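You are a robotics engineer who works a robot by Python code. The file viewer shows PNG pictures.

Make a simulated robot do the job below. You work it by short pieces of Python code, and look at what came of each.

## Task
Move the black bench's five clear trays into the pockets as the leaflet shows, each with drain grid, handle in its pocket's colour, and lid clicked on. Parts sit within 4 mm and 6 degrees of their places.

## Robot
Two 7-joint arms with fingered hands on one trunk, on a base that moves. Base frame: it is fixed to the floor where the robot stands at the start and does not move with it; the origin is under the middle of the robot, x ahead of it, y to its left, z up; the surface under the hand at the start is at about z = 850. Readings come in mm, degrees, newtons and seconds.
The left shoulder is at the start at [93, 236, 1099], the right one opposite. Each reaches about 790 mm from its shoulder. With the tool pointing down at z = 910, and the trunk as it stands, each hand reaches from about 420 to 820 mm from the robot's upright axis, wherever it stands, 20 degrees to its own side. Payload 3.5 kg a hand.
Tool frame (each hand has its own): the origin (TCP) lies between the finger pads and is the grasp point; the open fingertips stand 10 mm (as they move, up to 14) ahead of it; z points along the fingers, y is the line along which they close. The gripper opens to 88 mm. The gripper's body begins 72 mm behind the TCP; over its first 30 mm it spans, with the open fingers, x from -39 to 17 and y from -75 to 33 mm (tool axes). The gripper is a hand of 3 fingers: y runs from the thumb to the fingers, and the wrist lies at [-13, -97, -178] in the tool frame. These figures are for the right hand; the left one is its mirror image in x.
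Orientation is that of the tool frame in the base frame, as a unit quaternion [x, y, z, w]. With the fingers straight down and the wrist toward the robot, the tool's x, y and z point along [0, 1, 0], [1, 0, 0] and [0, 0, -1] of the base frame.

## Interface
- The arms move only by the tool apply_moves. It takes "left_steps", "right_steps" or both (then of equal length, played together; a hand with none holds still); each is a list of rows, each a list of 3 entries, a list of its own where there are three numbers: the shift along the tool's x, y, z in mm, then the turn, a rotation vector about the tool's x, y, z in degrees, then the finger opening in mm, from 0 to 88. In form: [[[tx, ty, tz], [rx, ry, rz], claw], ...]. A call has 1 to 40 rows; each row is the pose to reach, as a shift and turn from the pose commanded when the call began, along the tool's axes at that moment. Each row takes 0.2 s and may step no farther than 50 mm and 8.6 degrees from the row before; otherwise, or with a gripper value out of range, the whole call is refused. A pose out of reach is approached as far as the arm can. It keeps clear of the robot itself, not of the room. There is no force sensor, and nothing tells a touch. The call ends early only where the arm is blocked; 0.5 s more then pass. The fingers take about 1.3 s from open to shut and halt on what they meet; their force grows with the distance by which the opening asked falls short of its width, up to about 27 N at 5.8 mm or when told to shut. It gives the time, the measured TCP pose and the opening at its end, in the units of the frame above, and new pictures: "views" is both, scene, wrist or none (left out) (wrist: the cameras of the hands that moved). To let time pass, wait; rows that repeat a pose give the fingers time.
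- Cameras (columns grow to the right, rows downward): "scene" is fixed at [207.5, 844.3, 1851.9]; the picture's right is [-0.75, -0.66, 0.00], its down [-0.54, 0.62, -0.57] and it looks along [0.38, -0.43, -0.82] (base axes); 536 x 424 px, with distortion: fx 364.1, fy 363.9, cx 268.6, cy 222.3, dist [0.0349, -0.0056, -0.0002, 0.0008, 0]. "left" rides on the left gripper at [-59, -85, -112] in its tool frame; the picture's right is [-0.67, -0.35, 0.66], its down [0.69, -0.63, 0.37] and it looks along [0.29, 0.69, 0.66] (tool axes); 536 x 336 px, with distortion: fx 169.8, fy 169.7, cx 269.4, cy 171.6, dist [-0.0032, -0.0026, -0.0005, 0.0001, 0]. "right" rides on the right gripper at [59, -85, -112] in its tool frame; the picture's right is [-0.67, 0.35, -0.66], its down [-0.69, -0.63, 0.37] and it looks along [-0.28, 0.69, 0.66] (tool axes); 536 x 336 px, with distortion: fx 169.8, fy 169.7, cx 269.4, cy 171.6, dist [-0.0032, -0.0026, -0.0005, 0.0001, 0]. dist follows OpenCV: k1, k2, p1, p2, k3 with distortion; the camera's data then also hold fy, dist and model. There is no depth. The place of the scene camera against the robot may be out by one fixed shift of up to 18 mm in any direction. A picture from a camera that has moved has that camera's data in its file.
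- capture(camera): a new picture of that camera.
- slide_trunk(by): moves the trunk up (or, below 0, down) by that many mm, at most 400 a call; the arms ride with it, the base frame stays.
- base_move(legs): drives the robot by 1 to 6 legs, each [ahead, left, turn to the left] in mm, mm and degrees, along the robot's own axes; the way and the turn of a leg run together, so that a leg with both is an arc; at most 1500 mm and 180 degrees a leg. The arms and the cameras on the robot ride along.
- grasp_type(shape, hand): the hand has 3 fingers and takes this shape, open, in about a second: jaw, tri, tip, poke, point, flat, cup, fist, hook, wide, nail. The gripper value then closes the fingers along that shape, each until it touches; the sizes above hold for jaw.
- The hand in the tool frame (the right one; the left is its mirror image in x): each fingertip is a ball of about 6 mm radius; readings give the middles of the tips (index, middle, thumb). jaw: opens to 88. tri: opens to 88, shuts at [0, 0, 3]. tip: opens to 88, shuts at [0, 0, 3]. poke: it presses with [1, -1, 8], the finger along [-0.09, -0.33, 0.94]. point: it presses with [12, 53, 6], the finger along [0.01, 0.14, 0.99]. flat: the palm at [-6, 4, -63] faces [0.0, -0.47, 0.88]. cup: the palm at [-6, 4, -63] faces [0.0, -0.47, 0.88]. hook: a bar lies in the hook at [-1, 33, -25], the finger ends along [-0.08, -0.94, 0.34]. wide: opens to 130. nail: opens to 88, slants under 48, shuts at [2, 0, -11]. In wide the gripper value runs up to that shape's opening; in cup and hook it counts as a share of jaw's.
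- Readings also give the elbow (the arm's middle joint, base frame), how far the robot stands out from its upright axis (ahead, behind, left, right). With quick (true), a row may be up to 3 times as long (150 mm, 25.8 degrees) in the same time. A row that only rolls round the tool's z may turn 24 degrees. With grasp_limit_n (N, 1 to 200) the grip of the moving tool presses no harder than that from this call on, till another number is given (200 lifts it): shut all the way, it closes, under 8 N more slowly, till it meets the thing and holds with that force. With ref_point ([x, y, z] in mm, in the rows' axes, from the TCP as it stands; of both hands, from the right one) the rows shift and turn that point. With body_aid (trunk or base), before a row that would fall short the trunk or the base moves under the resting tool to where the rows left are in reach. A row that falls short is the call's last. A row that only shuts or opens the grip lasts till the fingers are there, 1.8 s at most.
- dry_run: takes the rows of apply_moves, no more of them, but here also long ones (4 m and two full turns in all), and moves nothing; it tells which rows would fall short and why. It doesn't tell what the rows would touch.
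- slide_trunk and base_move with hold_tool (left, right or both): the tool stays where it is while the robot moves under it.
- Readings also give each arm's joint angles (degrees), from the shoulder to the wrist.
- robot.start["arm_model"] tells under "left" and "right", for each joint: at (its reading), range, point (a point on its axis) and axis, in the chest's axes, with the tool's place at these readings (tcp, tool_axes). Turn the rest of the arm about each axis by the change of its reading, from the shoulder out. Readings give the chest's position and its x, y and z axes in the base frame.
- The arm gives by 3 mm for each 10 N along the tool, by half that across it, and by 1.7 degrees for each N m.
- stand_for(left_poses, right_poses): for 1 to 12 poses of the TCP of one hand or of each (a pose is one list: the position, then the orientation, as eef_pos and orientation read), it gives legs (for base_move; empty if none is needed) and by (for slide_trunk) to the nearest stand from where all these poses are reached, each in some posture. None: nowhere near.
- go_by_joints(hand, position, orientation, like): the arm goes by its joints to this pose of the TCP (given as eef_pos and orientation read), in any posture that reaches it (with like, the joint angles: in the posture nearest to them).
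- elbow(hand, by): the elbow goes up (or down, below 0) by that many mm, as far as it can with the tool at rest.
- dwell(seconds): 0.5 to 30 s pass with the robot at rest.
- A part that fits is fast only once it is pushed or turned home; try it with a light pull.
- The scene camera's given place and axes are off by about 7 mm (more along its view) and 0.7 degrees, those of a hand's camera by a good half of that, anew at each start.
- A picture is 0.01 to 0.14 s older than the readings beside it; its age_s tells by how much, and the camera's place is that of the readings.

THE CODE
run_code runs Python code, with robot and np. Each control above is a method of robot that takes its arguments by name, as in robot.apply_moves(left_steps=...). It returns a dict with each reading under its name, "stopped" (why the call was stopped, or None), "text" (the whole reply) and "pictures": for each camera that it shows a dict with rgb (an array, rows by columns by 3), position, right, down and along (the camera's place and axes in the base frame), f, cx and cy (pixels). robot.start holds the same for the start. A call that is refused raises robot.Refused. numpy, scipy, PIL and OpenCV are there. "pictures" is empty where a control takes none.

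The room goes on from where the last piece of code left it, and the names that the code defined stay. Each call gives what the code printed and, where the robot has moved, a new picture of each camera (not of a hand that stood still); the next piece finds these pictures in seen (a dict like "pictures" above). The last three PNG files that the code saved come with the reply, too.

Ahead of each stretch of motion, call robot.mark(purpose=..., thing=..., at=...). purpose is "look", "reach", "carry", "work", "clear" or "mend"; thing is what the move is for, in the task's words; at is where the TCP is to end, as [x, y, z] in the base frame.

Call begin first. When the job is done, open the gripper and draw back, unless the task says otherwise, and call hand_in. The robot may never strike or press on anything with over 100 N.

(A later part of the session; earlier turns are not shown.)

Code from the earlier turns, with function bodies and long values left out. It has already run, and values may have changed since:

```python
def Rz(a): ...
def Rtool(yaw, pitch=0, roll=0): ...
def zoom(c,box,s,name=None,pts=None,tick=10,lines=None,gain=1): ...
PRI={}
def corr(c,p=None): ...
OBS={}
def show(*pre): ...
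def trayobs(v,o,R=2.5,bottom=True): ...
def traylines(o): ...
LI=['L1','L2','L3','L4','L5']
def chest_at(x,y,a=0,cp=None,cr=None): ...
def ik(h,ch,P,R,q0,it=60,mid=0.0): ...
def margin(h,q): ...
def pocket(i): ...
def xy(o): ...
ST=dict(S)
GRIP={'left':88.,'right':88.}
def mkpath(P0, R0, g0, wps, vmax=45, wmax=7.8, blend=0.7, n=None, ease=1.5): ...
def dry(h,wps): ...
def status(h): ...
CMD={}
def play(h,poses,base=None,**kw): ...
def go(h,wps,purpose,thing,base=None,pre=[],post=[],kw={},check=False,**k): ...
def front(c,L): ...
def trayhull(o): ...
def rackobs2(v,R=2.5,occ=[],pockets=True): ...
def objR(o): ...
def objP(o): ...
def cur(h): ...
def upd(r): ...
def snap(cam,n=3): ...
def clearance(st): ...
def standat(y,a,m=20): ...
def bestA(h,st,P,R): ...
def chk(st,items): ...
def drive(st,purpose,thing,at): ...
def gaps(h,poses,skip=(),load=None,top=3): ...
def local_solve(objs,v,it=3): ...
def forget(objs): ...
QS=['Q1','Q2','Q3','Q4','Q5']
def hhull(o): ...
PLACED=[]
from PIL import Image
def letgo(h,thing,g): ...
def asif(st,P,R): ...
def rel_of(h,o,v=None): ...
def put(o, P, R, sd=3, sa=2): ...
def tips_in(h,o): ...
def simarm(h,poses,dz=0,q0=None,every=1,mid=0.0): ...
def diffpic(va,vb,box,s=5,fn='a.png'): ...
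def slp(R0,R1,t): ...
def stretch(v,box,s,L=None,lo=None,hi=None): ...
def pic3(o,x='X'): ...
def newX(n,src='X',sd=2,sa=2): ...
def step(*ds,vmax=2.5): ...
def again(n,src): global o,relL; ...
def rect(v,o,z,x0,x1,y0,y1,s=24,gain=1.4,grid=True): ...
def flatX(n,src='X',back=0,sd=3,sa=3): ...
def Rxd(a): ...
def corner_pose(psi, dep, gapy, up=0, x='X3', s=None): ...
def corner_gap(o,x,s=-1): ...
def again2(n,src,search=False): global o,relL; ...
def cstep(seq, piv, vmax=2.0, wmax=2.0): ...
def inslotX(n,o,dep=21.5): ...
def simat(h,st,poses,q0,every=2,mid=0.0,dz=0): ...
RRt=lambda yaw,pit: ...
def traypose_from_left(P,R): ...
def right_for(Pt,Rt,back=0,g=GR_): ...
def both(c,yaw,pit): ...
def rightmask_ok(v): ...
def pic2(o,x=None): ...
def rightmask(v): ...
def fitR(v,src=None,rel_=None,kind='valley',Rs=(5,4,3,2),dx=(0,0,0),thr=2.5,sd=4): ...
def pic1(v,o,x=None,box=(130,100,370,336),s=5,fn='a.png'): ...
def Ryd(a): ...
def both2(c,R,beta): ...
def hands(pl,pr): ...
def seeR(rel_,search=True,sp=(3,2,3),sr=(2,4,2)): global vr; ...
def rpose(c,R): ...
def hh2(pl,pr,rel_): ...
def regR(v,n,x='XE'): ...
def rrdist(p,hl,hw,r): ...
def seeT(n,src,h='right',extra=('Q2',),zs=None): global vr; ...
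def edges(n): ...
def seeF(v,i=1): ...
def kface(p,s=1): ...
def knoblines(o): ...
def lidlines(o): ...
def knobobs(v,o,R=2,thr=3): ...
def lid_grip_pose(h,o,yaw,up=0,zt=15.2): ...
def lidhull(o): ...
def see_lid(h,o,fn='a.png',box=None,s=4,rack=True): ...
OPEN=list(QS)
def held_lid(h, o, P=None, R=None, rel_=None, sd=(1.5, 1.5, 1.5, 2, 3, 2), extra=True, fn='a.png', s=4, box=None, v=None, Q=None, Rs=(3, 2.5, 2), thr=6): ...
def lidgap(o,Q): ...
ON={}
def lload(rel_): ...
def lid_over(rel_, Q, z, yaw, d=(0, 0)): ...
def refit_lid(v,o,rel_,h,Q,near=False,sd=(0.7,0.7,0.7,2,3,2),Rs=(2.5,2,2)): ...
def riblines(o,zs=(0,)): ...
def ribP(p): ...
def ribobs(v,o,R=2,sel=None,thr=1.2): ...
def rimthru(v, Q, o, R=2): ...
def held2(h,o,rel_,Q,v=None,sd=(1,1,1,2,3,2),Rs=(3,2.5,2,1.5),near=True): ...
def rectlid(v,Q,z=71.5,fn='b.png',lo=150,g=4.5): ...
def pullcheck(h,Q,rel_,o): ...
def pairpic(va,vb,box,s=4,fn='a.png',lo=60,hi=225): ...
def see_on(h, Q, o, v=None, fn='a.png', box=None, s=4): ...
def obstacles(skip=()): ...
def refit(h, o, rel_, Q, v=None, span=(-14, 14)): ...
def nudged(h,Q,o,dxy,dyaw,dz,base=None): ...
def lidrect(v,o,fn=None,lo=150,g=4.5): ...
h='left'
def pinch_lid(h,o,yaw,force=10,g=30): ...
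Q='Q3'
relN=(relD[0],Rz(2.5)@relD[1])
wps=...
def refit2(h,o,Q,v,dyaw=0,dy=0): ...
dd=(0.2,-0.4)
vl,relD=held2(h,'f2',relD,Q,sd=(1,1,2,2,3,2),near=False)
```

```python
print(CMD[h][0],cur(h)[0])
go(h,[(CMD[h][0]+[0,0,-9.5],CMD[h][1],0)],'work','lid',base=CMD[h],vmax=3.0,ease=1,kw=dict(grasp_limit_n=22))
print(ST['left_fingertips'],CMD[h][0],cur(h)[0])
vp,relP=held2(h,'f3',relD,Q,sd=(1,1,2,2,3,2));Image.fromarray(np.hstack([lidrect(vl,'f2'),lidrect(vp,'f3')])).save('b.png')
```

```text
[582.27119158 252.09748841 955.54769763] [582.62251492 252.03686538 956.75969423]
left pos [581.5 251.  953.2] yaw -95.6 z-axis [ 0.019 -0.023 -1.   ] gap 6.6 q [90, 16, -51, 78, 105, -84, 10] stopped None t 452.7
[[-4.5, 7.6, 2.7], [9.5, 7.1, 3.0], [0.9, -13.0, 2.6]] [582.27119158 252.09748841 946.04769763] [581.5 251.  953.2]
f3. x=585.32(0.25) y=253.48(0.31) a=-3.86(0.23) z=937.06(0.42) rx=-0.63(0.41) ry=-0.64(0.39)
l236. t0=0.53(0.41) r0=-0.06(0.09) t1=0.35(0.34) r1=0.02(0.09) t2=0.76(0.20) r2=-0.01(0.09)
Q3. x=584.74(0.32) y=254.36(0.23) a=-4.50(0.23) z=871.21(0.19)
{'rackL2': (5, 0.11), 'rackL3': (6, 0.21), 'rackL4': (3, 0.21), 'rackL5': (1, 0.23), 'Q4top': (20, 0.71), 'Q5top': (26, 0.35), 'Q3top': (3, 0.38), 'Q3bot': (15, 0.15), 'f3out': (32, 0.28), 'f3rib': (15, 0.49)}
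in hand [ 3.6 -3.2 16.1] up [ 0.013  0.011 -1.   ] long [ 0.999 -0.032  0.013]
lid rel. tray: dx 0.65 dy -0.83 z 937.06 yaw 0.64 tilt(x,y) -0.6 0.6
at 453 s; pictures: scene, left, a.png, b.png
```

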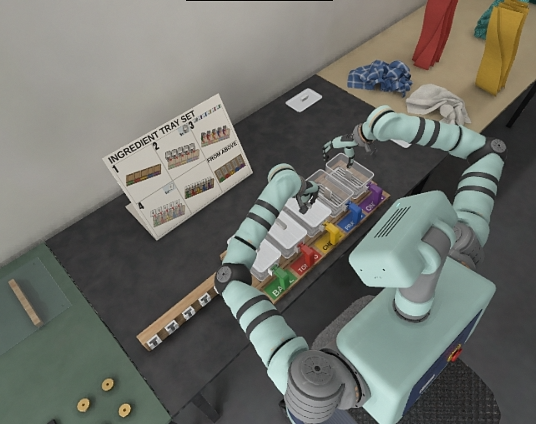

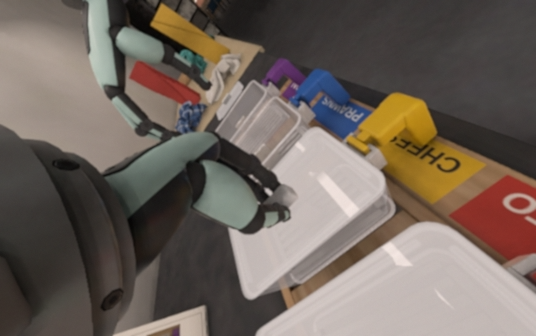

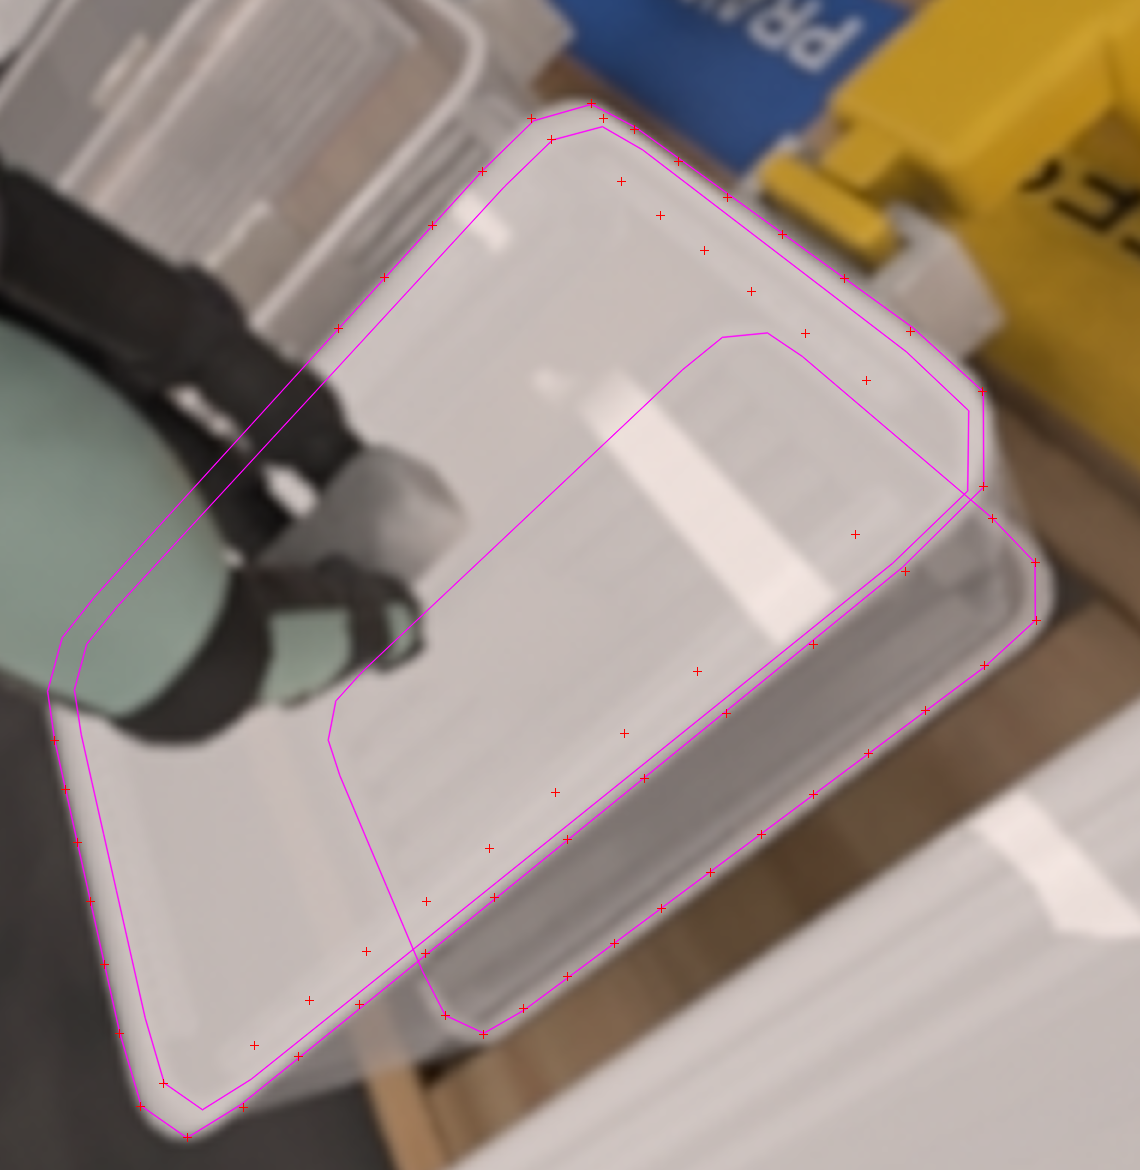

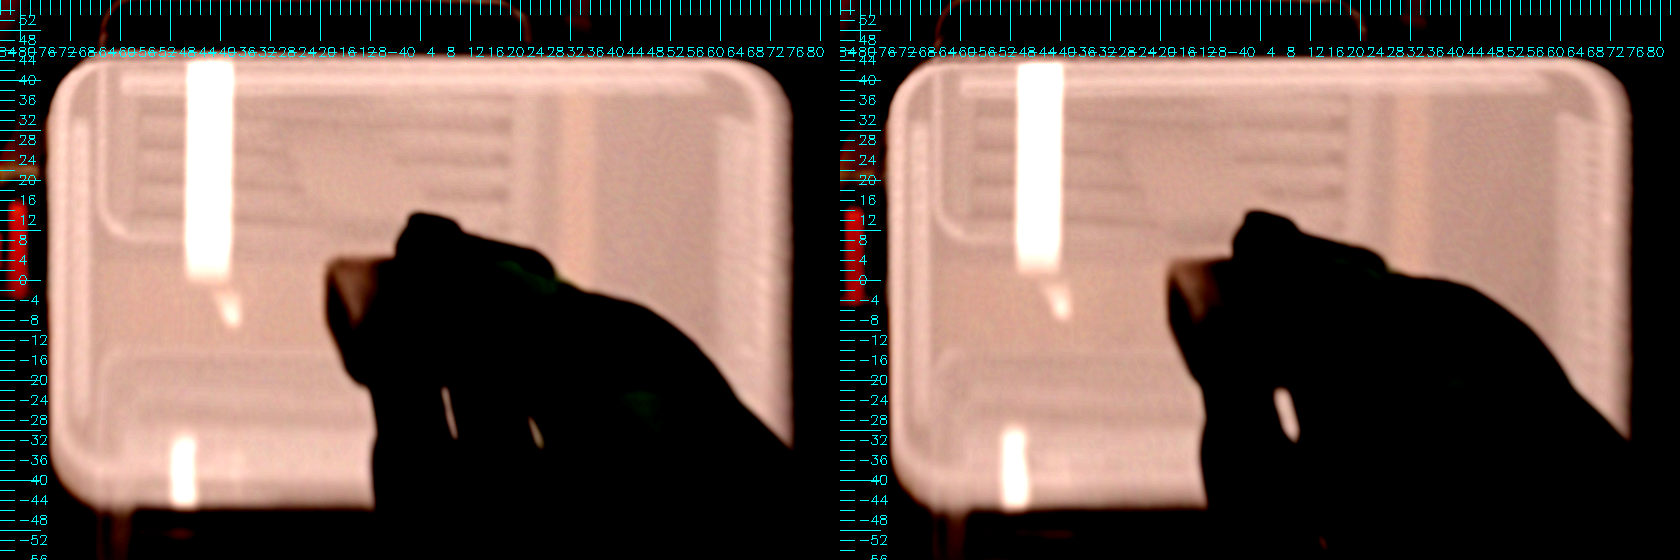

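```python
zrest=cur(h)[0][2]+1.0;print(zrest)
go(h,[(np.r_[CMD[h][0][:2],zrest+3.4],CMD[h][1],0)],'work','lid',base=CMD[h],vmax=4,ease=1,kw=dict(grasp_limit_n=16))
vq=pullcheck(h,Q,relP,'f4');Image.fromarray(np.hstack([lidrect(vp,'f3'),lidrect(vq,'f4')])).save('b.png');diffpic(vp,vq,(220,110,410,305),fn='a.png')
```

```text
954.0994219013037
left pos [582.7 251.6 956.6] yaw -95.9 z-axis [ 0.019 -0.021 -1.   ] gap 4.9 q [90, 16, -51, 78, 106, -85, 10] stopped None t 453.9
f4. x=586.52(0.24) y=253.77(0.34) a=-3.63(0.25) z=939.50(0.45) rx=-0.86(0.48) ry=-1.08(0.43)
f4t. x=586.58(0.35) y=253.88(0.51) a=-4.70(0.53) z=874.25(1.87) rx=0.25(1.45) ry=0.53(1.75)
at 454 s; pictures: scene, left, b.png, a.png
```

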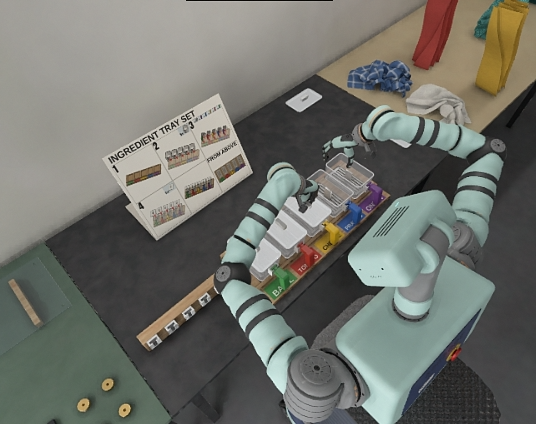

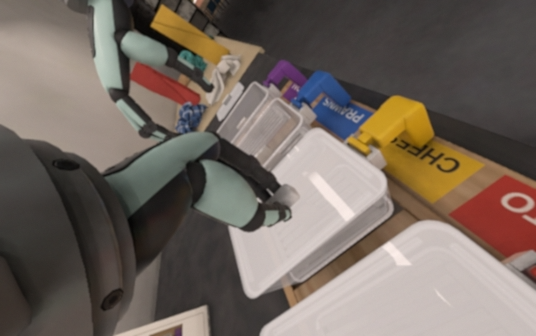

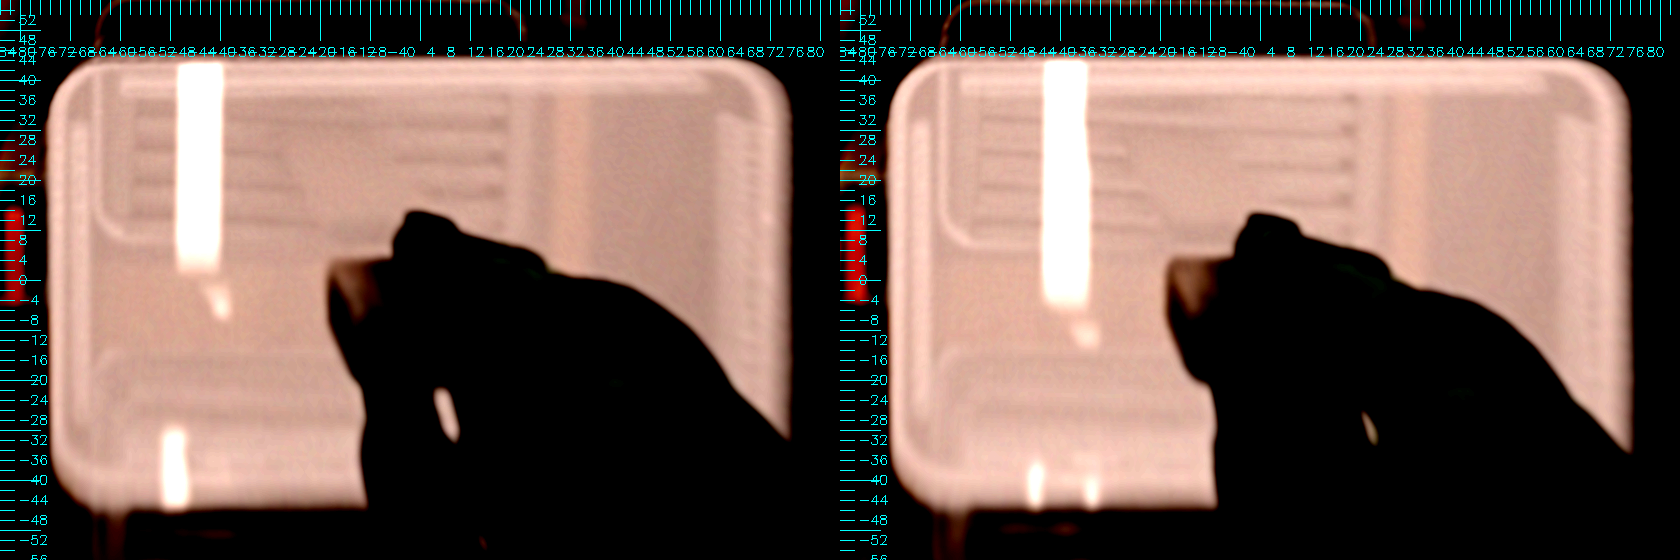

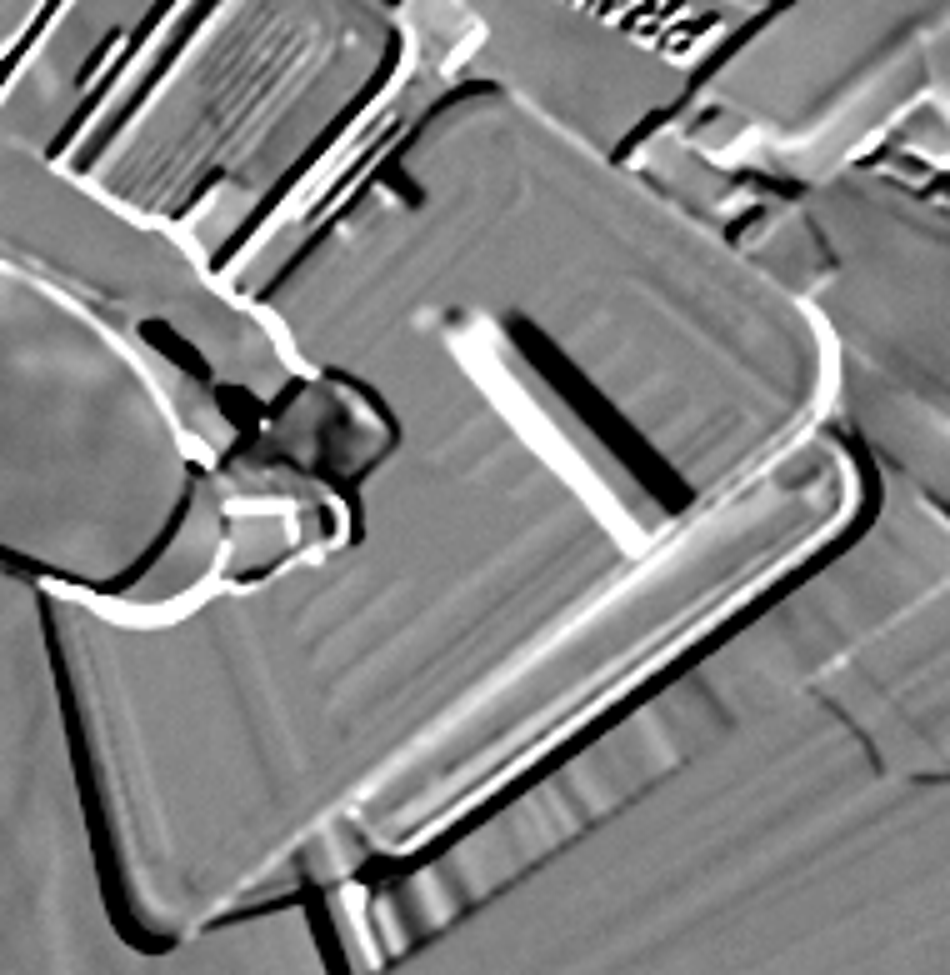

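```python
go(h,[(np.r_[CMD[h][0][:2]+[0.3,0],zrest-0.3],CMD[h][1],0)],'work','lid',base=CMD[h],vmax=3,ease=1)
letgo(h,'lid',30);OPEN.remove(Q)
vo=see_on(h,Q,'C3');ON[Q]='C3'
```

```text
left pos [581.8 250.5 955.9] yaw -95.9 z-axis [ 0.019 -0.021 -1.   ] gap 5.3 q [90, 16, -51, 78, 105, -84, 10] stopped None t 454.9
left pos [583.  251.7 955.2] yaw -95.9 z-axis [ 0.019 -0.021 -1.   ] gap 31.4 q [90, 16, -51, 78, 105, -84, 10] stopped None t 456.2
[[-3.9, 20.6, 3.5], [8.5, 21.1, 3.2], [0.5, -24.3, 2.2]]
C3. x=586.60(0.23) y=253.58(0.33) a=-3.57(0.23) z=937.69(0.43) rx=-0.40(0.43) ry=-0.38(0.42)
Q3. x=585.93(0.33) y=254.25(0.23) a=-3.97(0.23) z=871.18(0.24)
lid rel. tray: dx 0.72 dy -0.62 z 937.69 yaw 0.40 tilt(x,y) -0.4 0.4
pocket [587.2 254.  869.8]
at 456 s; pictures: scene, left, a.png
```

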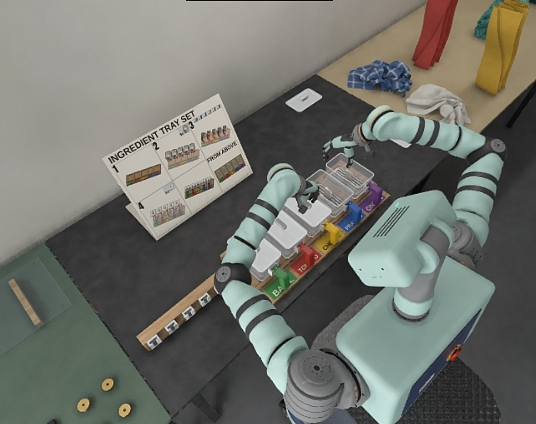

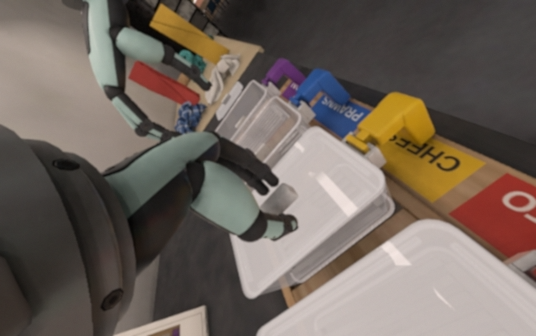

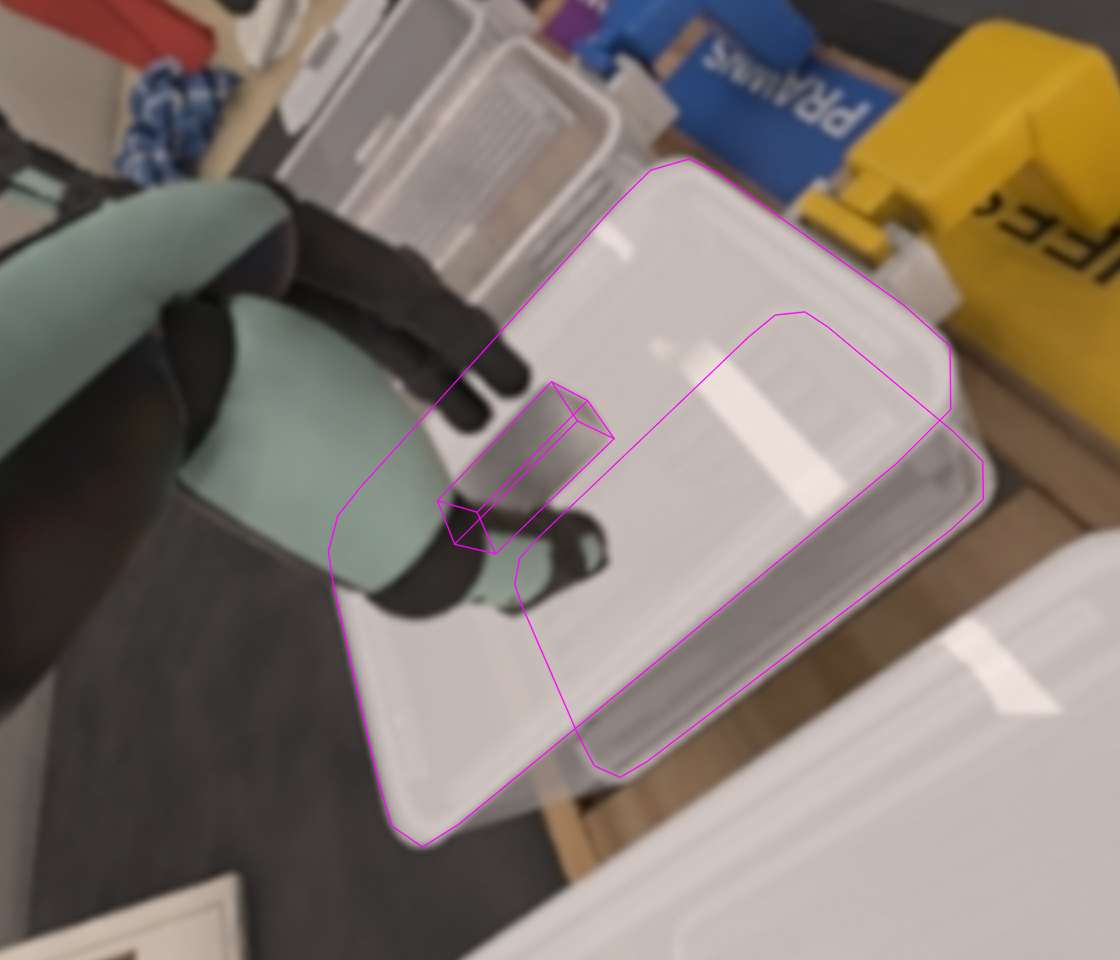

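```python
P4,R4=lid_grip_pose('right','L4',-4);P5,R5=lid_grip_pose('right','L5',86);print(P4,P5,xy('Q4'),xy('Q5'))
Pq4=np.r_[xy('Q4'),956];Pq5=np.r_[xy('Q5'),956]
res=[]
for a in (10,20,30,35,40):
    for y in (-170,-125,-75,-25):
        st=standat(y,a,25)
        ms=[bestA('right',st,P,Rtool(ya))[0] for P,ya in ((P4,-4.5),(P5,85.6),(Pq4,85.6),(Pq5,85.6))]
        print(st.round(),np.round(ms))
```

```text
[ 981.47121726 -244.39752228  871.61633545] [ 572.09868965 -320.69308415  871.61633545] [578.81644803 143.31401925] [568.46161722  33.44589329]
[ 120. -170.   10.] [-99.  22.  33.  53.]
[ 123. -125.   10.] [-99.  24.  43.  44.]
[127. -75.  10.] [-99.  27.  52.  35.]
[131. -25.  10.] [-99.  28.  46.  28.]
[ 106. -170.   20.] [-99.  20.  49.  44.]
[ 110. -125.   20.] [-99.  24.  56.  35.]
[114. -75.  20.] [-99.  26.  47.  27.]
[118. -25.  20.] [-99.  26.  37.  21.]
[ 100. -170.   30.] [-99.  18.  58.  34.]
[ 104. -125.   30.] [26. 20. 47. 26.]
[108. -75.  30.] [31. 24. 37. 19.]
[112. -25.  30.] [31. 23. 28. 13.]
[ 100. -170.   35.] [34. 16. 52. 28.]
[ 104. -125.   35.] [39. 19. 41. 21.]
[108. -75.  35.] [41.  8. 32. 15.]
[111. -25.  35.] [40.  8. 23. 10.]
[ 102. -170.   40.] [45.  7. 45. 23.]
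[ 106. -125.   40.] [48.  5. 36. 17.]
[109. -75.  40.] [48.  5. 26. 11.]
[113. -25.  40.] [46.  7. 18.  7.]
at 456 s; pictures: none, as the robot has not moved
```

```python
SR=standat(-160,33,25);print(SR)
chk(SR,[('right','L4',P4,-4.5),('right','L5',P5,85.6),('right','Q4',Pq4,85.6),('right','Q5',Pq5,85.6)])
Pr0,Rr0=cur('right')
Pa,Ra=asif(SR,P4+[0,0,70],R4);print(Pa,np.degrees(np.arctan2(Ra[1,1],Ra[0,1])))
wr=[(Pr0+[50,-130,0],slp(Rr0,Ra,0.45),50),(Pa,Ra,30)]
pr=mkpath(Pr0,Rr0,88,wr);print(len(pr),gaps('right',pr))
q=simarm('right',pr,every=2)
print('--- at SR')
Rq=Rtool(85.6)
seq=[[(P4,R4,30)],
 [(P4+[-5,0,45],R4,0),(np.array([760,-60,990.]),slp(R4,Rq,0.55),0),(Pq4+[5,-12,50],Rq,0),(Pq4,Rq,0)],
 [(Pq4+[0,0,60],Rq,0),(np.array([572,-200,1000.]),Rq,0),(P5+[0,0,60],R5,0),(P5,R5,0)],
 [(P5+[0,0,50],R5,0),(np.array([570,-150,1000.]),Rq,0),(Pq5+[0,-12,50],Rq,0),(Pq5,Rq,0)]]
Pc,Rc=P4+[0,0,70],R4
for w in seq:
    p=mkpath(Pc,Rc,0,w);q=simat('right',SR,p,q,every=4);Pc,Rc=w[-1][:2];print()
```

```text
[ 100.84585141 -160.           33.        ]
stand [ 101. -160.   33.] clear 25
    right L4 m29 ([75, 56, -41, 31, 71, -68, 49], [606, -326, 1055])
    right L5 m17 ([-48, 79, 45, 127, 128, -61, -31], [374, -615, 1101])
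    right Q4 m52 ([77, 33, -39, 92, 93, -95, 38], [585, -217, 1017])
    right Q5 m29 ([67, 52, -35, 115, 101, -94, 43], [599, -326, 1018])
[ 727.96523541 -172.07352862  941.61633545] -45.40035798366873
10 [('Q5', (np.float64(61.9), 5, 8)), ('Q4', (np.float64(71.2), 0, 4)), ('bench', (np.float64(79.7), 9, 0))]
0 [592, 94, 1021] e0 [67, 91, -38, 112, 111, -77, 44] elbow [249, -69, 1140] wrist [499, 60, 1198]
2 [618, 28, 1021] e0 [67, 91, -40, 102, 106, -79, 49] elbow [252, -68, 1139] wrist [520, 16, 1198]
4 [646, -38, 1013] e0 [70, 87, -42, 90, 100, -82, 54] elbow [270, -64, 1130] wrist [548, -25, 1191]
6 [684, -100, 980] e0 [72, 78, -46, 72, 91, -81, 57] elbow [310, -49, 1108] wrist [593, -64, 1158]
8 [722, -162, 947] e0 [80, 64, -49, 42, 81, -77, 53] elbow [373, -7, 1095] wrist [642, -105, 1125]
9 [728, -172, 942] e0 [83, 60, -49, 32, 79, -74, 50] elbow [391, 8, 1096] wrist [651, -112, 1119]
--- at SR
0 [981, -244, 933] e0 [82, 60, -49, 33, 79, -74, 51] elbow [609, -331, 1090] wrist [884, -249, 1111]
3 [981, -244, 872] e0 [76, 57, -50, 31, 77, -66, 50] elbow [607, -327, 1062] wrist [884, -249, 1049]

0 [980, -244, 886] e0 [77, 59, -50, 34, 77, -68, 51] elbow [607, -334, 1068] wrist [882, -249, 1064]
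4 [868, -152, 953] e0 [71, 74, -46, 80, 88, -80, 59] elbow [592, -410, 1090] wrist [781, -198, 1131]
8 [739, -37, 992] e0 [76, 70, -45, 98, 98, -85, 53] elbow [600, -384, 1097] wrist [686, -120, 1170]
12 [619, 93, 1003] e0 [86, 50, -48, 97, 102, -88, 44] elbow [609, -276, 1088] wrist [610, -4, 1181]
15 [579, 143, 956] e0 [84, 40, -51, 93, 96, -84, 38] elbow [598, -231, 1056] wrist [584, 46, 1134]

0 [579, 143, 971] e0 [85, 40, -50, 92, 98, -85, 38] elbow [599, -229, 1065] wrist [584, 45, 1148]
4 [576, 12, 1010] e0 [79, 64, -42, 115, 111, -87, 41] elbow [606, -355, 1091] wrist [581, -85, 1188]
8 [573, -164, 1002] e0 [32, 116, -13, 131, 138, -51, -3] elbow [474, -527, 1217] wrist [578, -261, 1179]
12 [572, -317, 928] e0 [62, 137, -78, 132, 163, -43, -64] elbow [375, -556, 1254] wrist [577, -415, 1106]
14 [572, -321, 872] e0 [61, 130, -87, 131, 159, -33, -73] elbow [407, -557, 1235] wrist [577, -418, 1049]

0 [572, -321, 886] e0 [62, 132, -85, 132, 160, -36, -71] elbow [398, -557, 1240] wrist [577, -418, 1064]
4 [571, -196, 979] e0 [47, 124, -37, 134, 144, -42, -20] elbow [443, -534, 1242] wrist [576, -294, 1157]
8 [569, -28, 1004] e0 [69, 68, -32, 122, 114, -90, 42] elbow [597, -391, 1074] wrist [574, -126, 1182]
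11 [568, 33, 956] e0 [70, 55, -40, 115, 101, -89, 42] elbow [603, -333, 1037] wrist [573, -64, 1134]
at 456 s; pictures: none, as the robot has not moved
```

```python
q0=np.array(ST['right_joint angles'],float)
def trk(h,st,poses,q):
    ch=chest_at(*st);out=[]
    for P,R,g in poses:
        q,e,pts=ik(h,ch,P,R,q);out.append((e,margin(h,q),q[1],pts[3][2],q.copy()))
    o=np.array([x[:4] for x in out]);return q,(o[:,0].max().round(),o[:,1].min().round(),o[:,2].max().round(),o[:,3].min().round())
s0=np.array(ST['robot x, y, heading'])
for st in ([40,-100,0],[60,-60,-4],[40,-20,-4],[80,-20,-4],[40,-100,10],[0,-100,10],[0,-140,20],[80,-100,-4]):
    st=np.array(st,float)
    D=Rz(st[2]-s0[2]);Ps=D@(Pr0-[s0[0],s0[1],0])+[st[0],st[1],0];Rs_=D@Rr0
    q,a=trk('right',st,mkpath(Ps,Rs_,0,[(P5+[0,0,60],R5,0),(P5,R5,0)]),q0)
    q1=q.copy();q,b=trk('right',st,mkpath(P5,R5,0,[(P5+[0,0,50],R5,0),(np.array([570,-150,990.]),Rq,0),(Pq5+[0,-12,45],Rq,0),(Pq5,Rq,0)]),q)
    print(st,'clr %.0f'%clearance(st),Ps.round(),np.array(a),np.array(b),q1.round().astype(int).tolist(),q.round().astype(int).tolist())
```

```text
[  40. -100.    0.] clr 131 [ 555. -395. 1021.] [   0.   28.   90. 1017.] [   0.   29.   64. 1024.] [59, 62, -38, 90, 130, -89, -27] [94, 19, -55, 70, 112, -81, 3]
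[ 60. -60.  -4.] clr 124 [ 554. -390. 1021.] [   0.   26.   90. 1017.] [   0.   26.   63. 1024.] [60, 61, -38, 89, 133, -93, -30] [93, 21, -55, 77, 113, -82, 4]
[ 40. -20.  -4.] clr 147 [ 534. -350. 1021.] [   0.   22.   90. 1021.] [   0.   23.   63. 1028.] [61, 61, -37, 79, 137, -98, -36] [91, 26, -54, 77, 117, -84, 0]
[ 80. -20.  -4.] clr 107 [ 574. -350. 1021.] [   0.   21.   91. 1025.] [   0.   22.   70. 1033.] [55, 67, -36, 91, 137, -93, -34] [89, 29, -55, 89, 114, -82, 8]
[  40. -100.   10.] clr 110 [ 599. -301. 1021.] [   0.   24.   92. 1052.] [   0.   25.   82. 1060.] [45, 79, -32, 99, 134, -78, -32] [88, 35, -55, 85, 110, -80, 12]
[   0. -100.   10.] clr 150 [ 559. -301. 1021.] [   0.   24.   91. 1037.] [   0.   25.   75. 1044.] [51, 73, -33, 88, 135, -85, -33] [90, 32, -53, 73, 113, -82, 3]
[   0. -140.   20.] clr 133 [ 585. -241. 1021.] [   0.   21.   96. 1085.] [   0.   22.   92. 1071.] [37, 89, -31, 99, 138, -69, -37] [86, 42, -53, 81, 111, -80, 11]
[  80. -100.   -4.] clr 101 [ 574. -430. 1021.] [   0.   30.   90. 1013.] [   0.   31.   63. 1020.] [59, 61, -39, 97, 128, -88, -24] [95, 16, -57, 76, 110, -80, 8]
at 456 s; pictures: none, as the robot has not moved
```

```python
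SA=[40,-100,10];h='left';P0,R0=CMD[h]
Pk=np.r_[s0[:2]+Rz(s0[2])[:2,:2]@[470,200],1040];Rk=Rtool(s0[2]-55)
wl=[(P0+[0,0,55],R0,30),(P0+[5,80,80],slp(R0,Rk,0.2),30),(Pk,Rk,30)]
pl=mkpath(P0,R0,30,wl);print(len(pl),Pk.round(),gaps(h,pl[1:]));q=simarm(h,pl,every=3);print(dry(h,pl)[:200])
# ride-along check
def ride(st0,st1,n=8):
    th=np.radians(st1[2]-st0[2]);d=Rz(-st0[2])[:2,:2]@(np.array(st1[:2],float)-st0[:2]);leg=d if abs(th)<1e-3 else Rz(-np.degrees(th)/2)[:2,:2]@d/(np.sin(th/2)/(th/2))
    out=[]
    for t in np.linspace(0,1,n+1):
        a=th*t;dd_=leg*t if abs(a)<1e-6 else Rz(np.degrees(a)/2)[:2,:2]@leg*t*np.sin(a/2)/(a/2)
        out.append(np.r_[np.array(st0[:2])+Rz(st0[2])[:2,:2]@dd_,st0[2]+np.degrees(a)])
    return out
def carried(st0,st,P,R):
    D=Rz(st[2]-st0[2]);return D@(np.asarray(P)-[st0[0],st0[1],0])+[st[0],st[1],0],D@R
sts=ride(s0,SA);print([round(clearance(s_)) for s_ in sts])
print(gaps('left',[(*carried(s0,s_,Pk,Rk),30) for s_ in sts]),gaps('right',[(*carried(s0,s_,Pr0,Rr0),88) for s_ in sts]))
```

```text
11 [ 611.  602. 1040.] [('C3k', (np.float64(40.8), 0, 0)), ('C3', (np.float64(52.0), 0, 8)), ('Q3', (np.float64(56.3), 0, 8))]
0 [583, 252, 968] e0 [91, 17, -50, 78, 106, -85, 10] elbow [532, 617, 1058] wrist [600, 352, 1144]
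3 [588, 335, 1033] e0 [93, 32, -47, 93, 115, -91, 23] elbow [544, 693, 1094] wrist [595, 435, 1209]
6 [599, 461, 1037] e0 [84, 54, -42, 110, 119, -91, 31] elbow [517, 813, 1096] wrist [586, 560, 1214]
9 [609, 588, 1040] e0 [71, 76, -32, 116, 125, -88, 28] elbow [446, 911, 1109] wrist [578, 681, 1217]
10 [611, 602, 1040] e0 [70, 78, -30, 116, 126, -88, 27] elbow [436, 920, 1111] wrist [578, 694, 1218]
every row is in reach
[99, 119, 131, 134, 134, 132, 127, 120, 110]
[('C1k', (np.float64(73.4), 2, 4)), ('C2k', (np.float64(80.9), 4, 4)), ('C1', (np.float64(85.9), 3, 4))] [('Q5', (np.float64(70.7), 1, 8)), ('Q4', (np.float64(71.3), 0, 4)), ('J5', (np.float64(83.3), 1, 8))]
at 456 s; pictures: scene
```

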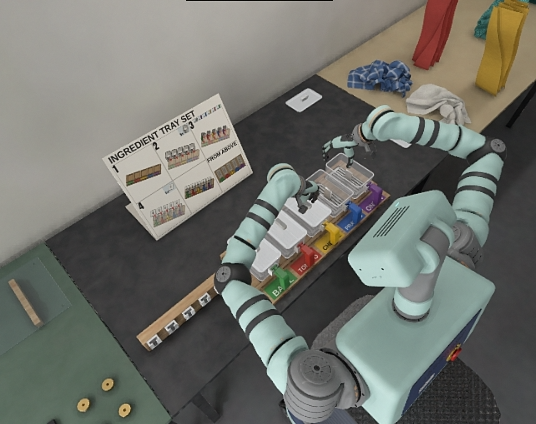

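```python
go(h,wl,'clear','lid',base=CMD[h])
vL=snap('left',6);vR=snap('right',6)
Image.fromarray(np.vstack([stretch(vL,(0,0,536,336),2,None,lo=20,hi=225),stretch(vR,(0,0,536,336),2,None,lo=10,hi=190)])).save('a.png')
```

```text
left pos [ 612.3  597.9 1042.1] yaw -63.5 z-axis [ 0.002  0.009 -1.   ] gap 31.0 q [71, 77, -30, 116, 126, -89, 28] stopped None t 459.6
at 460 s; pictures: scene, left, a.png
```

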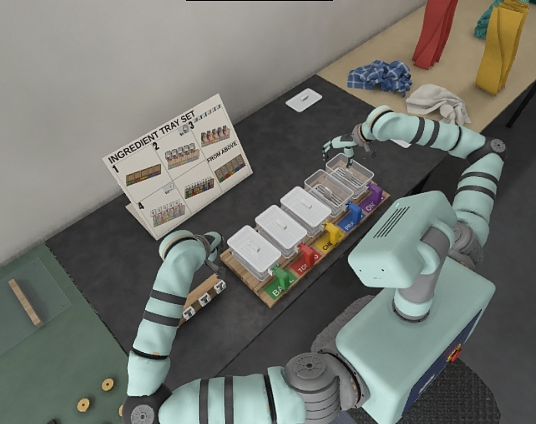

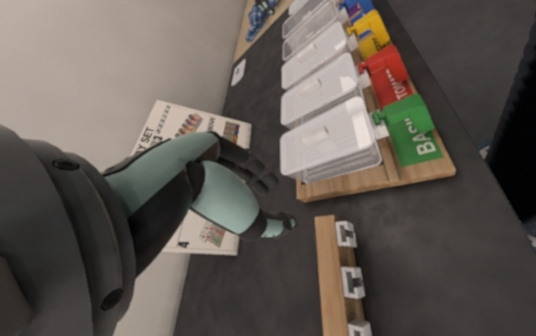

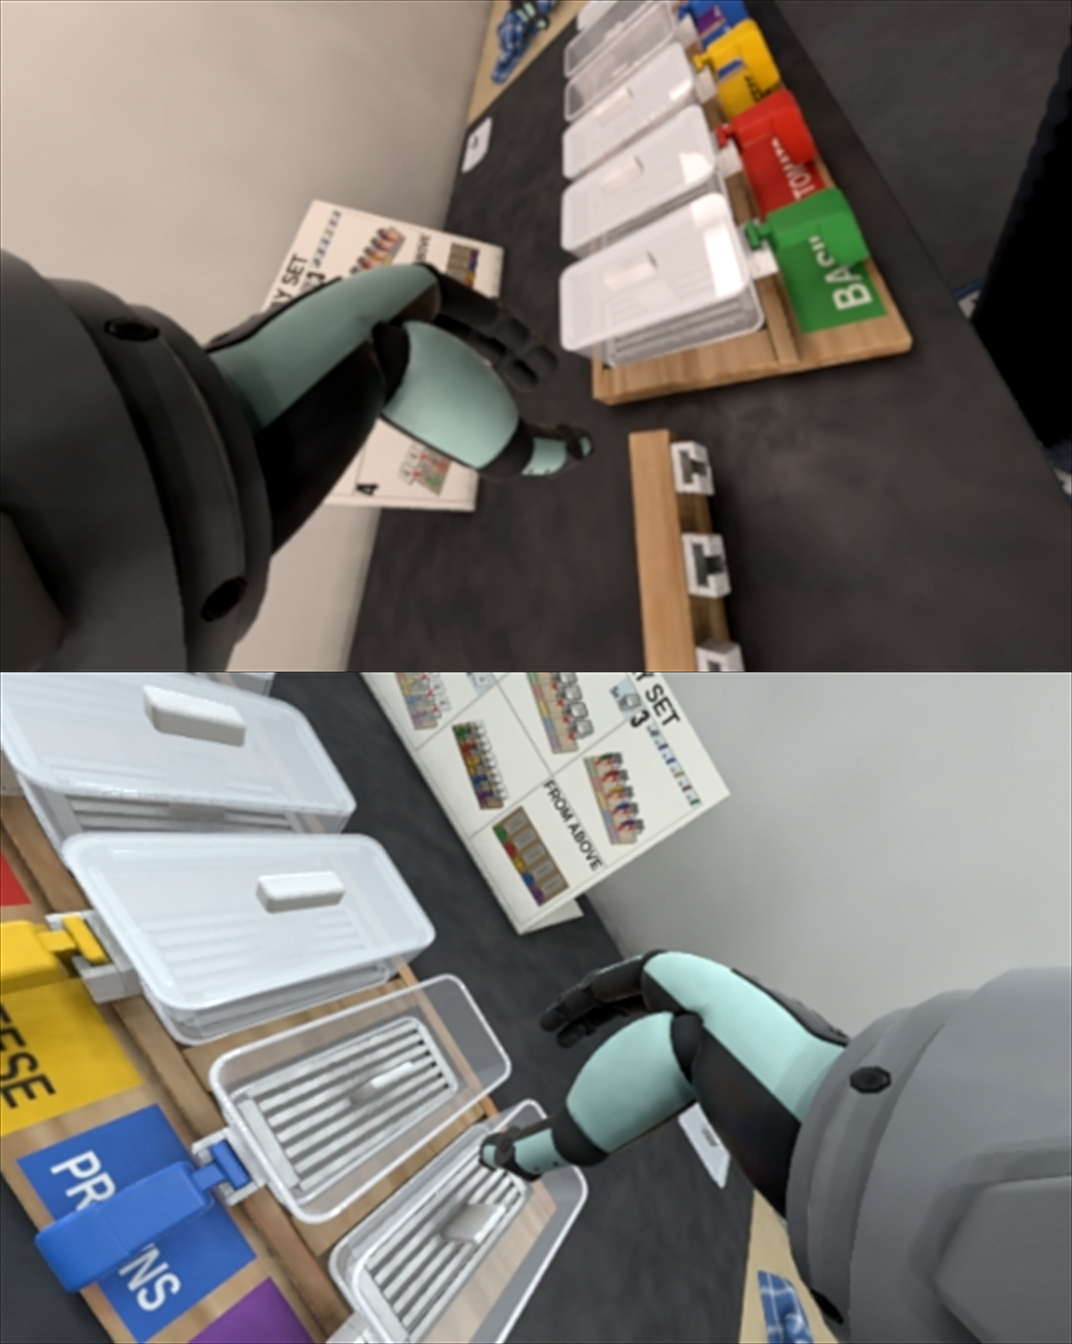

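```python
drive(SA,'reach','lid',np.r_[P5[:2],1020])
robot.mark(purpose='reach',thing='lid',at=[float(x) for x in (P5+[0,0,55]).round(1)])
r=upd(robot.grasp_type(shape='jaw',hand='right'));GRIP['right']=88;status('right');print(ST['right_fingertips'])
```

```text
leg [ -88. -569.] -> [41.7, -98.7, 10.3] stopped None clear 108
left pos [ 473.9  182.8 1043.1] yaw -45.3 z-axis [-0.002  0.006 -1.   ] gap 31.0 q [71, 77, -30, 116, 126, -89, 28] stopped None t 463.0
right pos [ 602.4 -295.6 1021.4] yaw 33.3 z-axis [ 0.004  0.003 -1.   ] gap 59.4 q [66, 92, -37, 114, 112, -76, 42] stopped None t 463.0
right pos [ 602.5 -296.8 1020.7] yaw 33.3 z-axis [ 0.003  0.005 -1.   ] gap 81.4 q [66, 92, -37, 114, 112, -76, 42] stopped None t 463.9
[[5.6, 48.8, 1.8], [-8.5, 49.5, 2.7], [-0.6, -49.3, 0.7]]
at 464 s; pictures: scene, right, left
```

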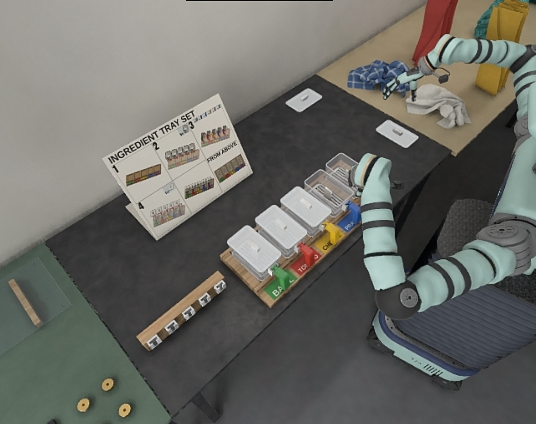

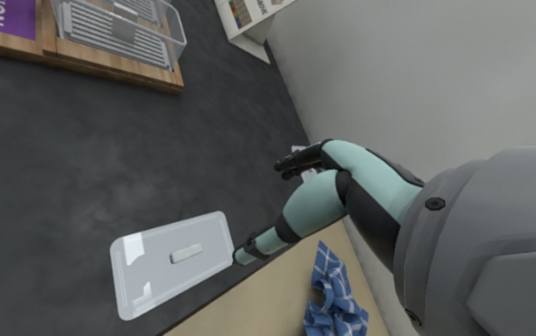

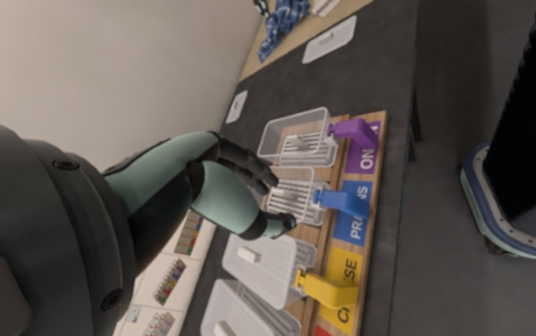

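```python
h='right'
vL=snap('left',6)
for q_ in OPEN: forget([q_]);PRI[q_+'.z']=(871.15,0.25)
for R_ in (3,2.5,2):
    c=corr(vL);lh=[lidhull(q) for q in ON.values()];occ=[trayhull(q) for q in QS]+sum([hhull(h_) for h_ in PLACED],[])+lh
    rackobs2(vL,2.5,occ,pockets=False)
    for q_ in OPEN: trayobs(vL,q_,R_)
    local_solve(OPEN,vL)
show('Q4.','Q5.',vL+'.');print(pocket(4).round(1),pocket(5).round(1))
c=corr(vL);zoom(c,(230,80,420,330),4,'b.png',lines=front(c,traylines('Q4')[:2]+traylines('Q5')[:2]),tick=0)
vs=see_lid(h,'L5',rack=False)
Pg,Rg=lid_grip_pose(h,'L5',86);P0,R0=cur(h)
wps=[(Pg+[0,0,50],Rg,30)]
ps=mkpath(P0,R0,88,wps);print(gaps(h,ps));q=simarm(h,ps,every=2);print(dry(h,ps)[:200])
```

```text
Q4. x=578.44(0.35) y=143.96(0.40) a=-3.28(0.47) z=871.13(0.25)
Q5. x=571.36(0.39) y=33.47(0.39) a=-3.71(0.33) z=871.19(0.24)
l241. t0=0.97(0.45) r0=0.04(0.08) t1=0.55(0.46) r1=-0.32(0.08) t2=-0.15(0.33) r2=0.09(0.08)
[578.8 144.3 869.8] [570.3  34.6 869.8]
L5. x=574.45(0.81) y=-320.38(0.82) a=-4.57(0.28)
r242. t0=0.06(0.55) r0=-0.02(0.14) t1=-0.23(0.57) r1=0.01(0.14) t2=-0.44(0.52) r2=-0.01(0.15)
{'L5out': (37, 0.23), 'L5knob': (7, 0.35)}
[('L5k', (np.float64(38.6), 8, 0)), ('L5', (np.float64(51.7), 8, 0)), ('bench', (np.float64(59.7), 8, 0))]
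0 [602, -298, 1018] e0 [65, 91, -37, 113, 112, -75, 39] elbow [333, -568, 1140] wrist [529, -366, 1195]
2 [594, -304, 991] e0 [58, 91, -34, 111, 119, -70, 17] elbow [325, -574, 1129] wrist [540, -387, 1169]
4 [586, -310, 965] e0 [53, 89, -32, 107, 128, -71, -3] elbow [325, -575, 1114] wrist [553, -403, 1143]
6 [579, -316, 939] e0 [50, 86, -31, 103, 136, -77, -19] elbow [330, -573, 1094] wrist [568, -414, 1117]
8 [573, -320, 922] e0 [48, 83, -31, 100, 140, -82, -28] elbow [335, -570, 1081] wrist [578, -418, 1099]
every row is in reach
at 464 s; pictures: scene, right, b.png, a.png
```

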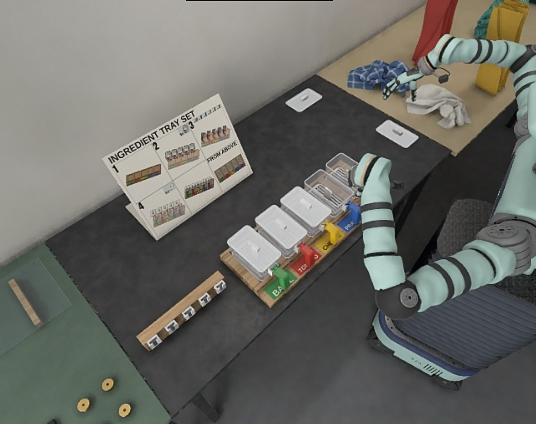

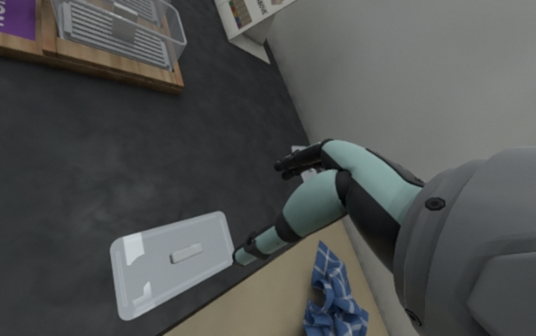

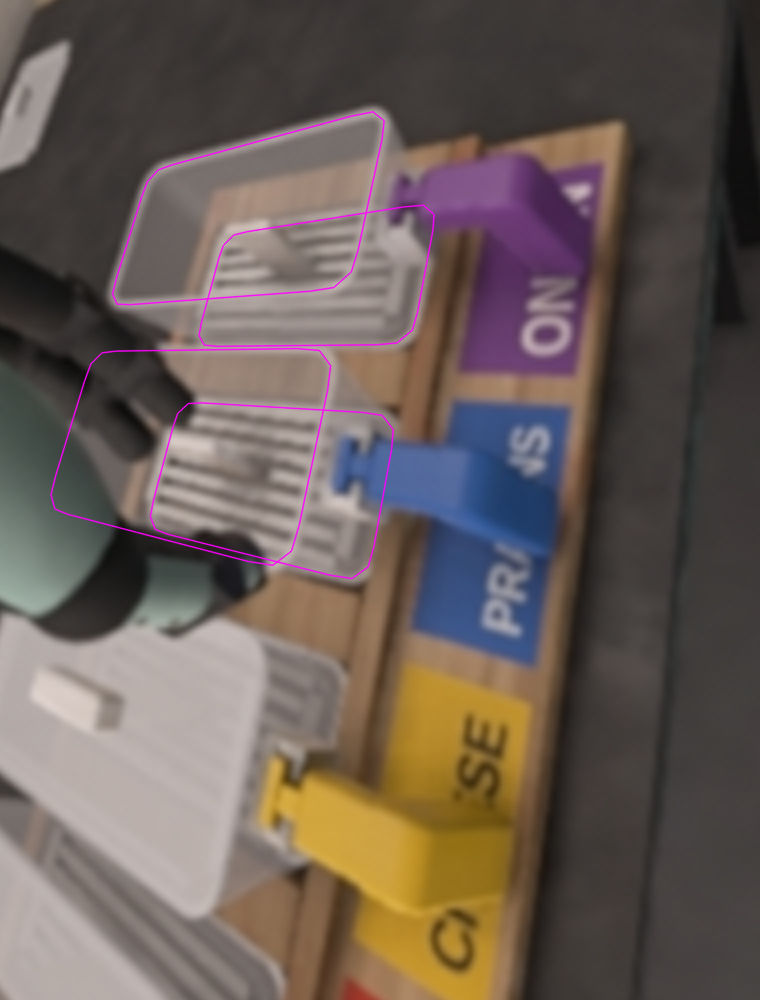

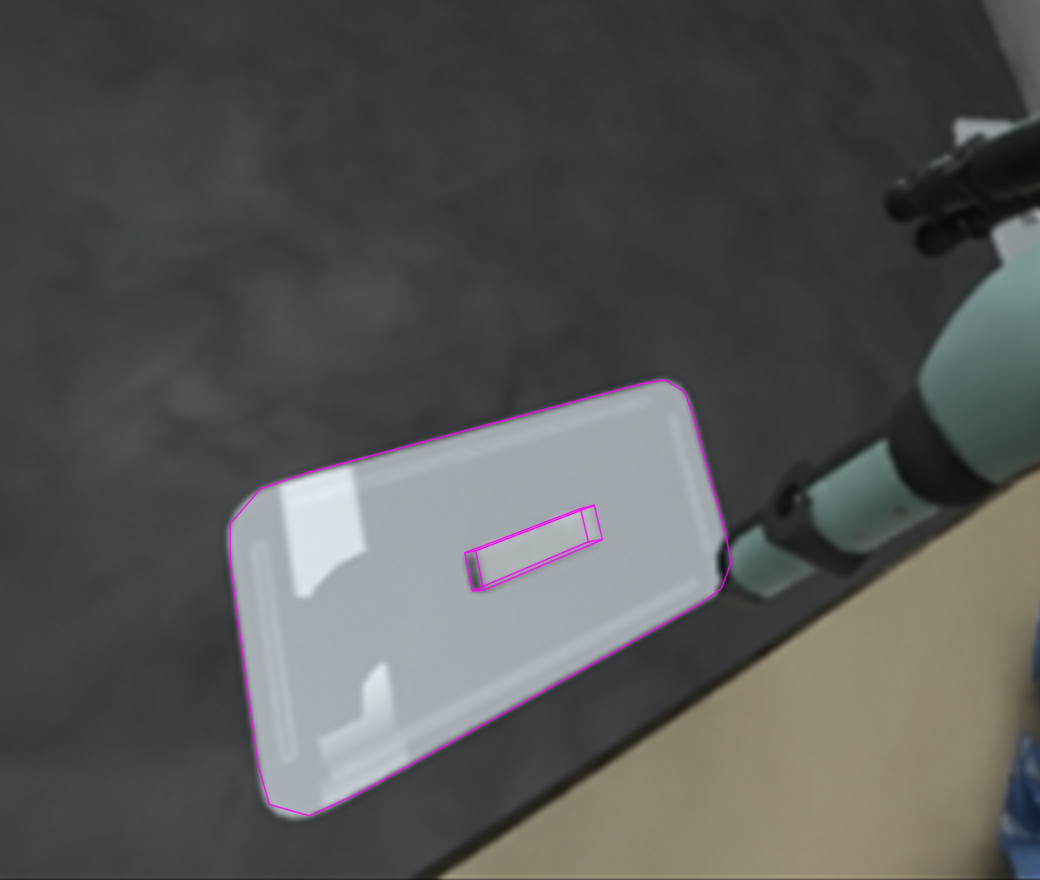

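```python
def reach_pinch(h,o,yaw,via=[],force=10,g=30):
    Pg,Rg=lid_grip_pose(h,o,yaw);P0,R0=cur(h)
    p1=mkpath(P0,R0,GRIP[h],via+[(Pg+[0,0,45],Rg,g),(Pg+[0,0,12],Rg,g)],blend=0.5)
    p2=[(Pg+[0,0,4],Rg,g),(Pg,Rg,g),(Pg,Rg,0)]
    print([round(p[2]) for p in p1],[round(p[0][2]) for p in p1])
    robot.mark(purpose='reach',thing='lid',at=[float(x) for x in Pg.round(1)])
    play(h,p1+p2,grasp_limit_n=force);status(h)
    print(ST[h+'_fingertips']);LI.remove(o)
    v,r_=held_lid(h,o+'h',objP(o),objR(o),sd=(2,2,0.7,3,2,1.5),extra=False);tips_in(h,o+'h');return v,r_
vl,relD=reach_pinch(h,'L5',86)
```

```text
[85, 77, 68, 60, 52, 43, 35, 30, 30] [1017, 1002, 986, 971, 956, 941, 925, 898, 884]
right pos [ 572.3 -321.9  868.4] yaw 85.4 z-axis [ 0.002  0.002 -1.   ] gap 8.5 q [42, 80, -31, 100, 134, -77, -33] stopped None t 467.9
[[5.1, 8.8, 3.1], [-9.2, 10.0, 2.6], [-0.2, -12.8, 3.2]]
L5h. x=573.21(0.62) y=-321.43(0.69) a=-4.76(0.25) z=853.25(0.52) rx=0.18(0.46) ry=-0.38(0.41)
r243. t0=-0.19(0.55) r0=0.05(0.14) t1=0.46(0.57) r1=0.02(0.14) t2=0.05(0.54) r2=-0.00(0.15)
{'L5hout': (31, 0.18), 'L5hknob': (3, 0.17)}
in hand [-1.  -0.9 17.1] up [ 0.004 -0.002 -1.   ] long [-1.    -0.002 -0.004]
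right [[-6.1, 9.8, 14.0], [8.2, 11.0, 14.5], [-0.7, -11.8, 14.0]]
at 468 s; pictures: scene, right, a.png
```

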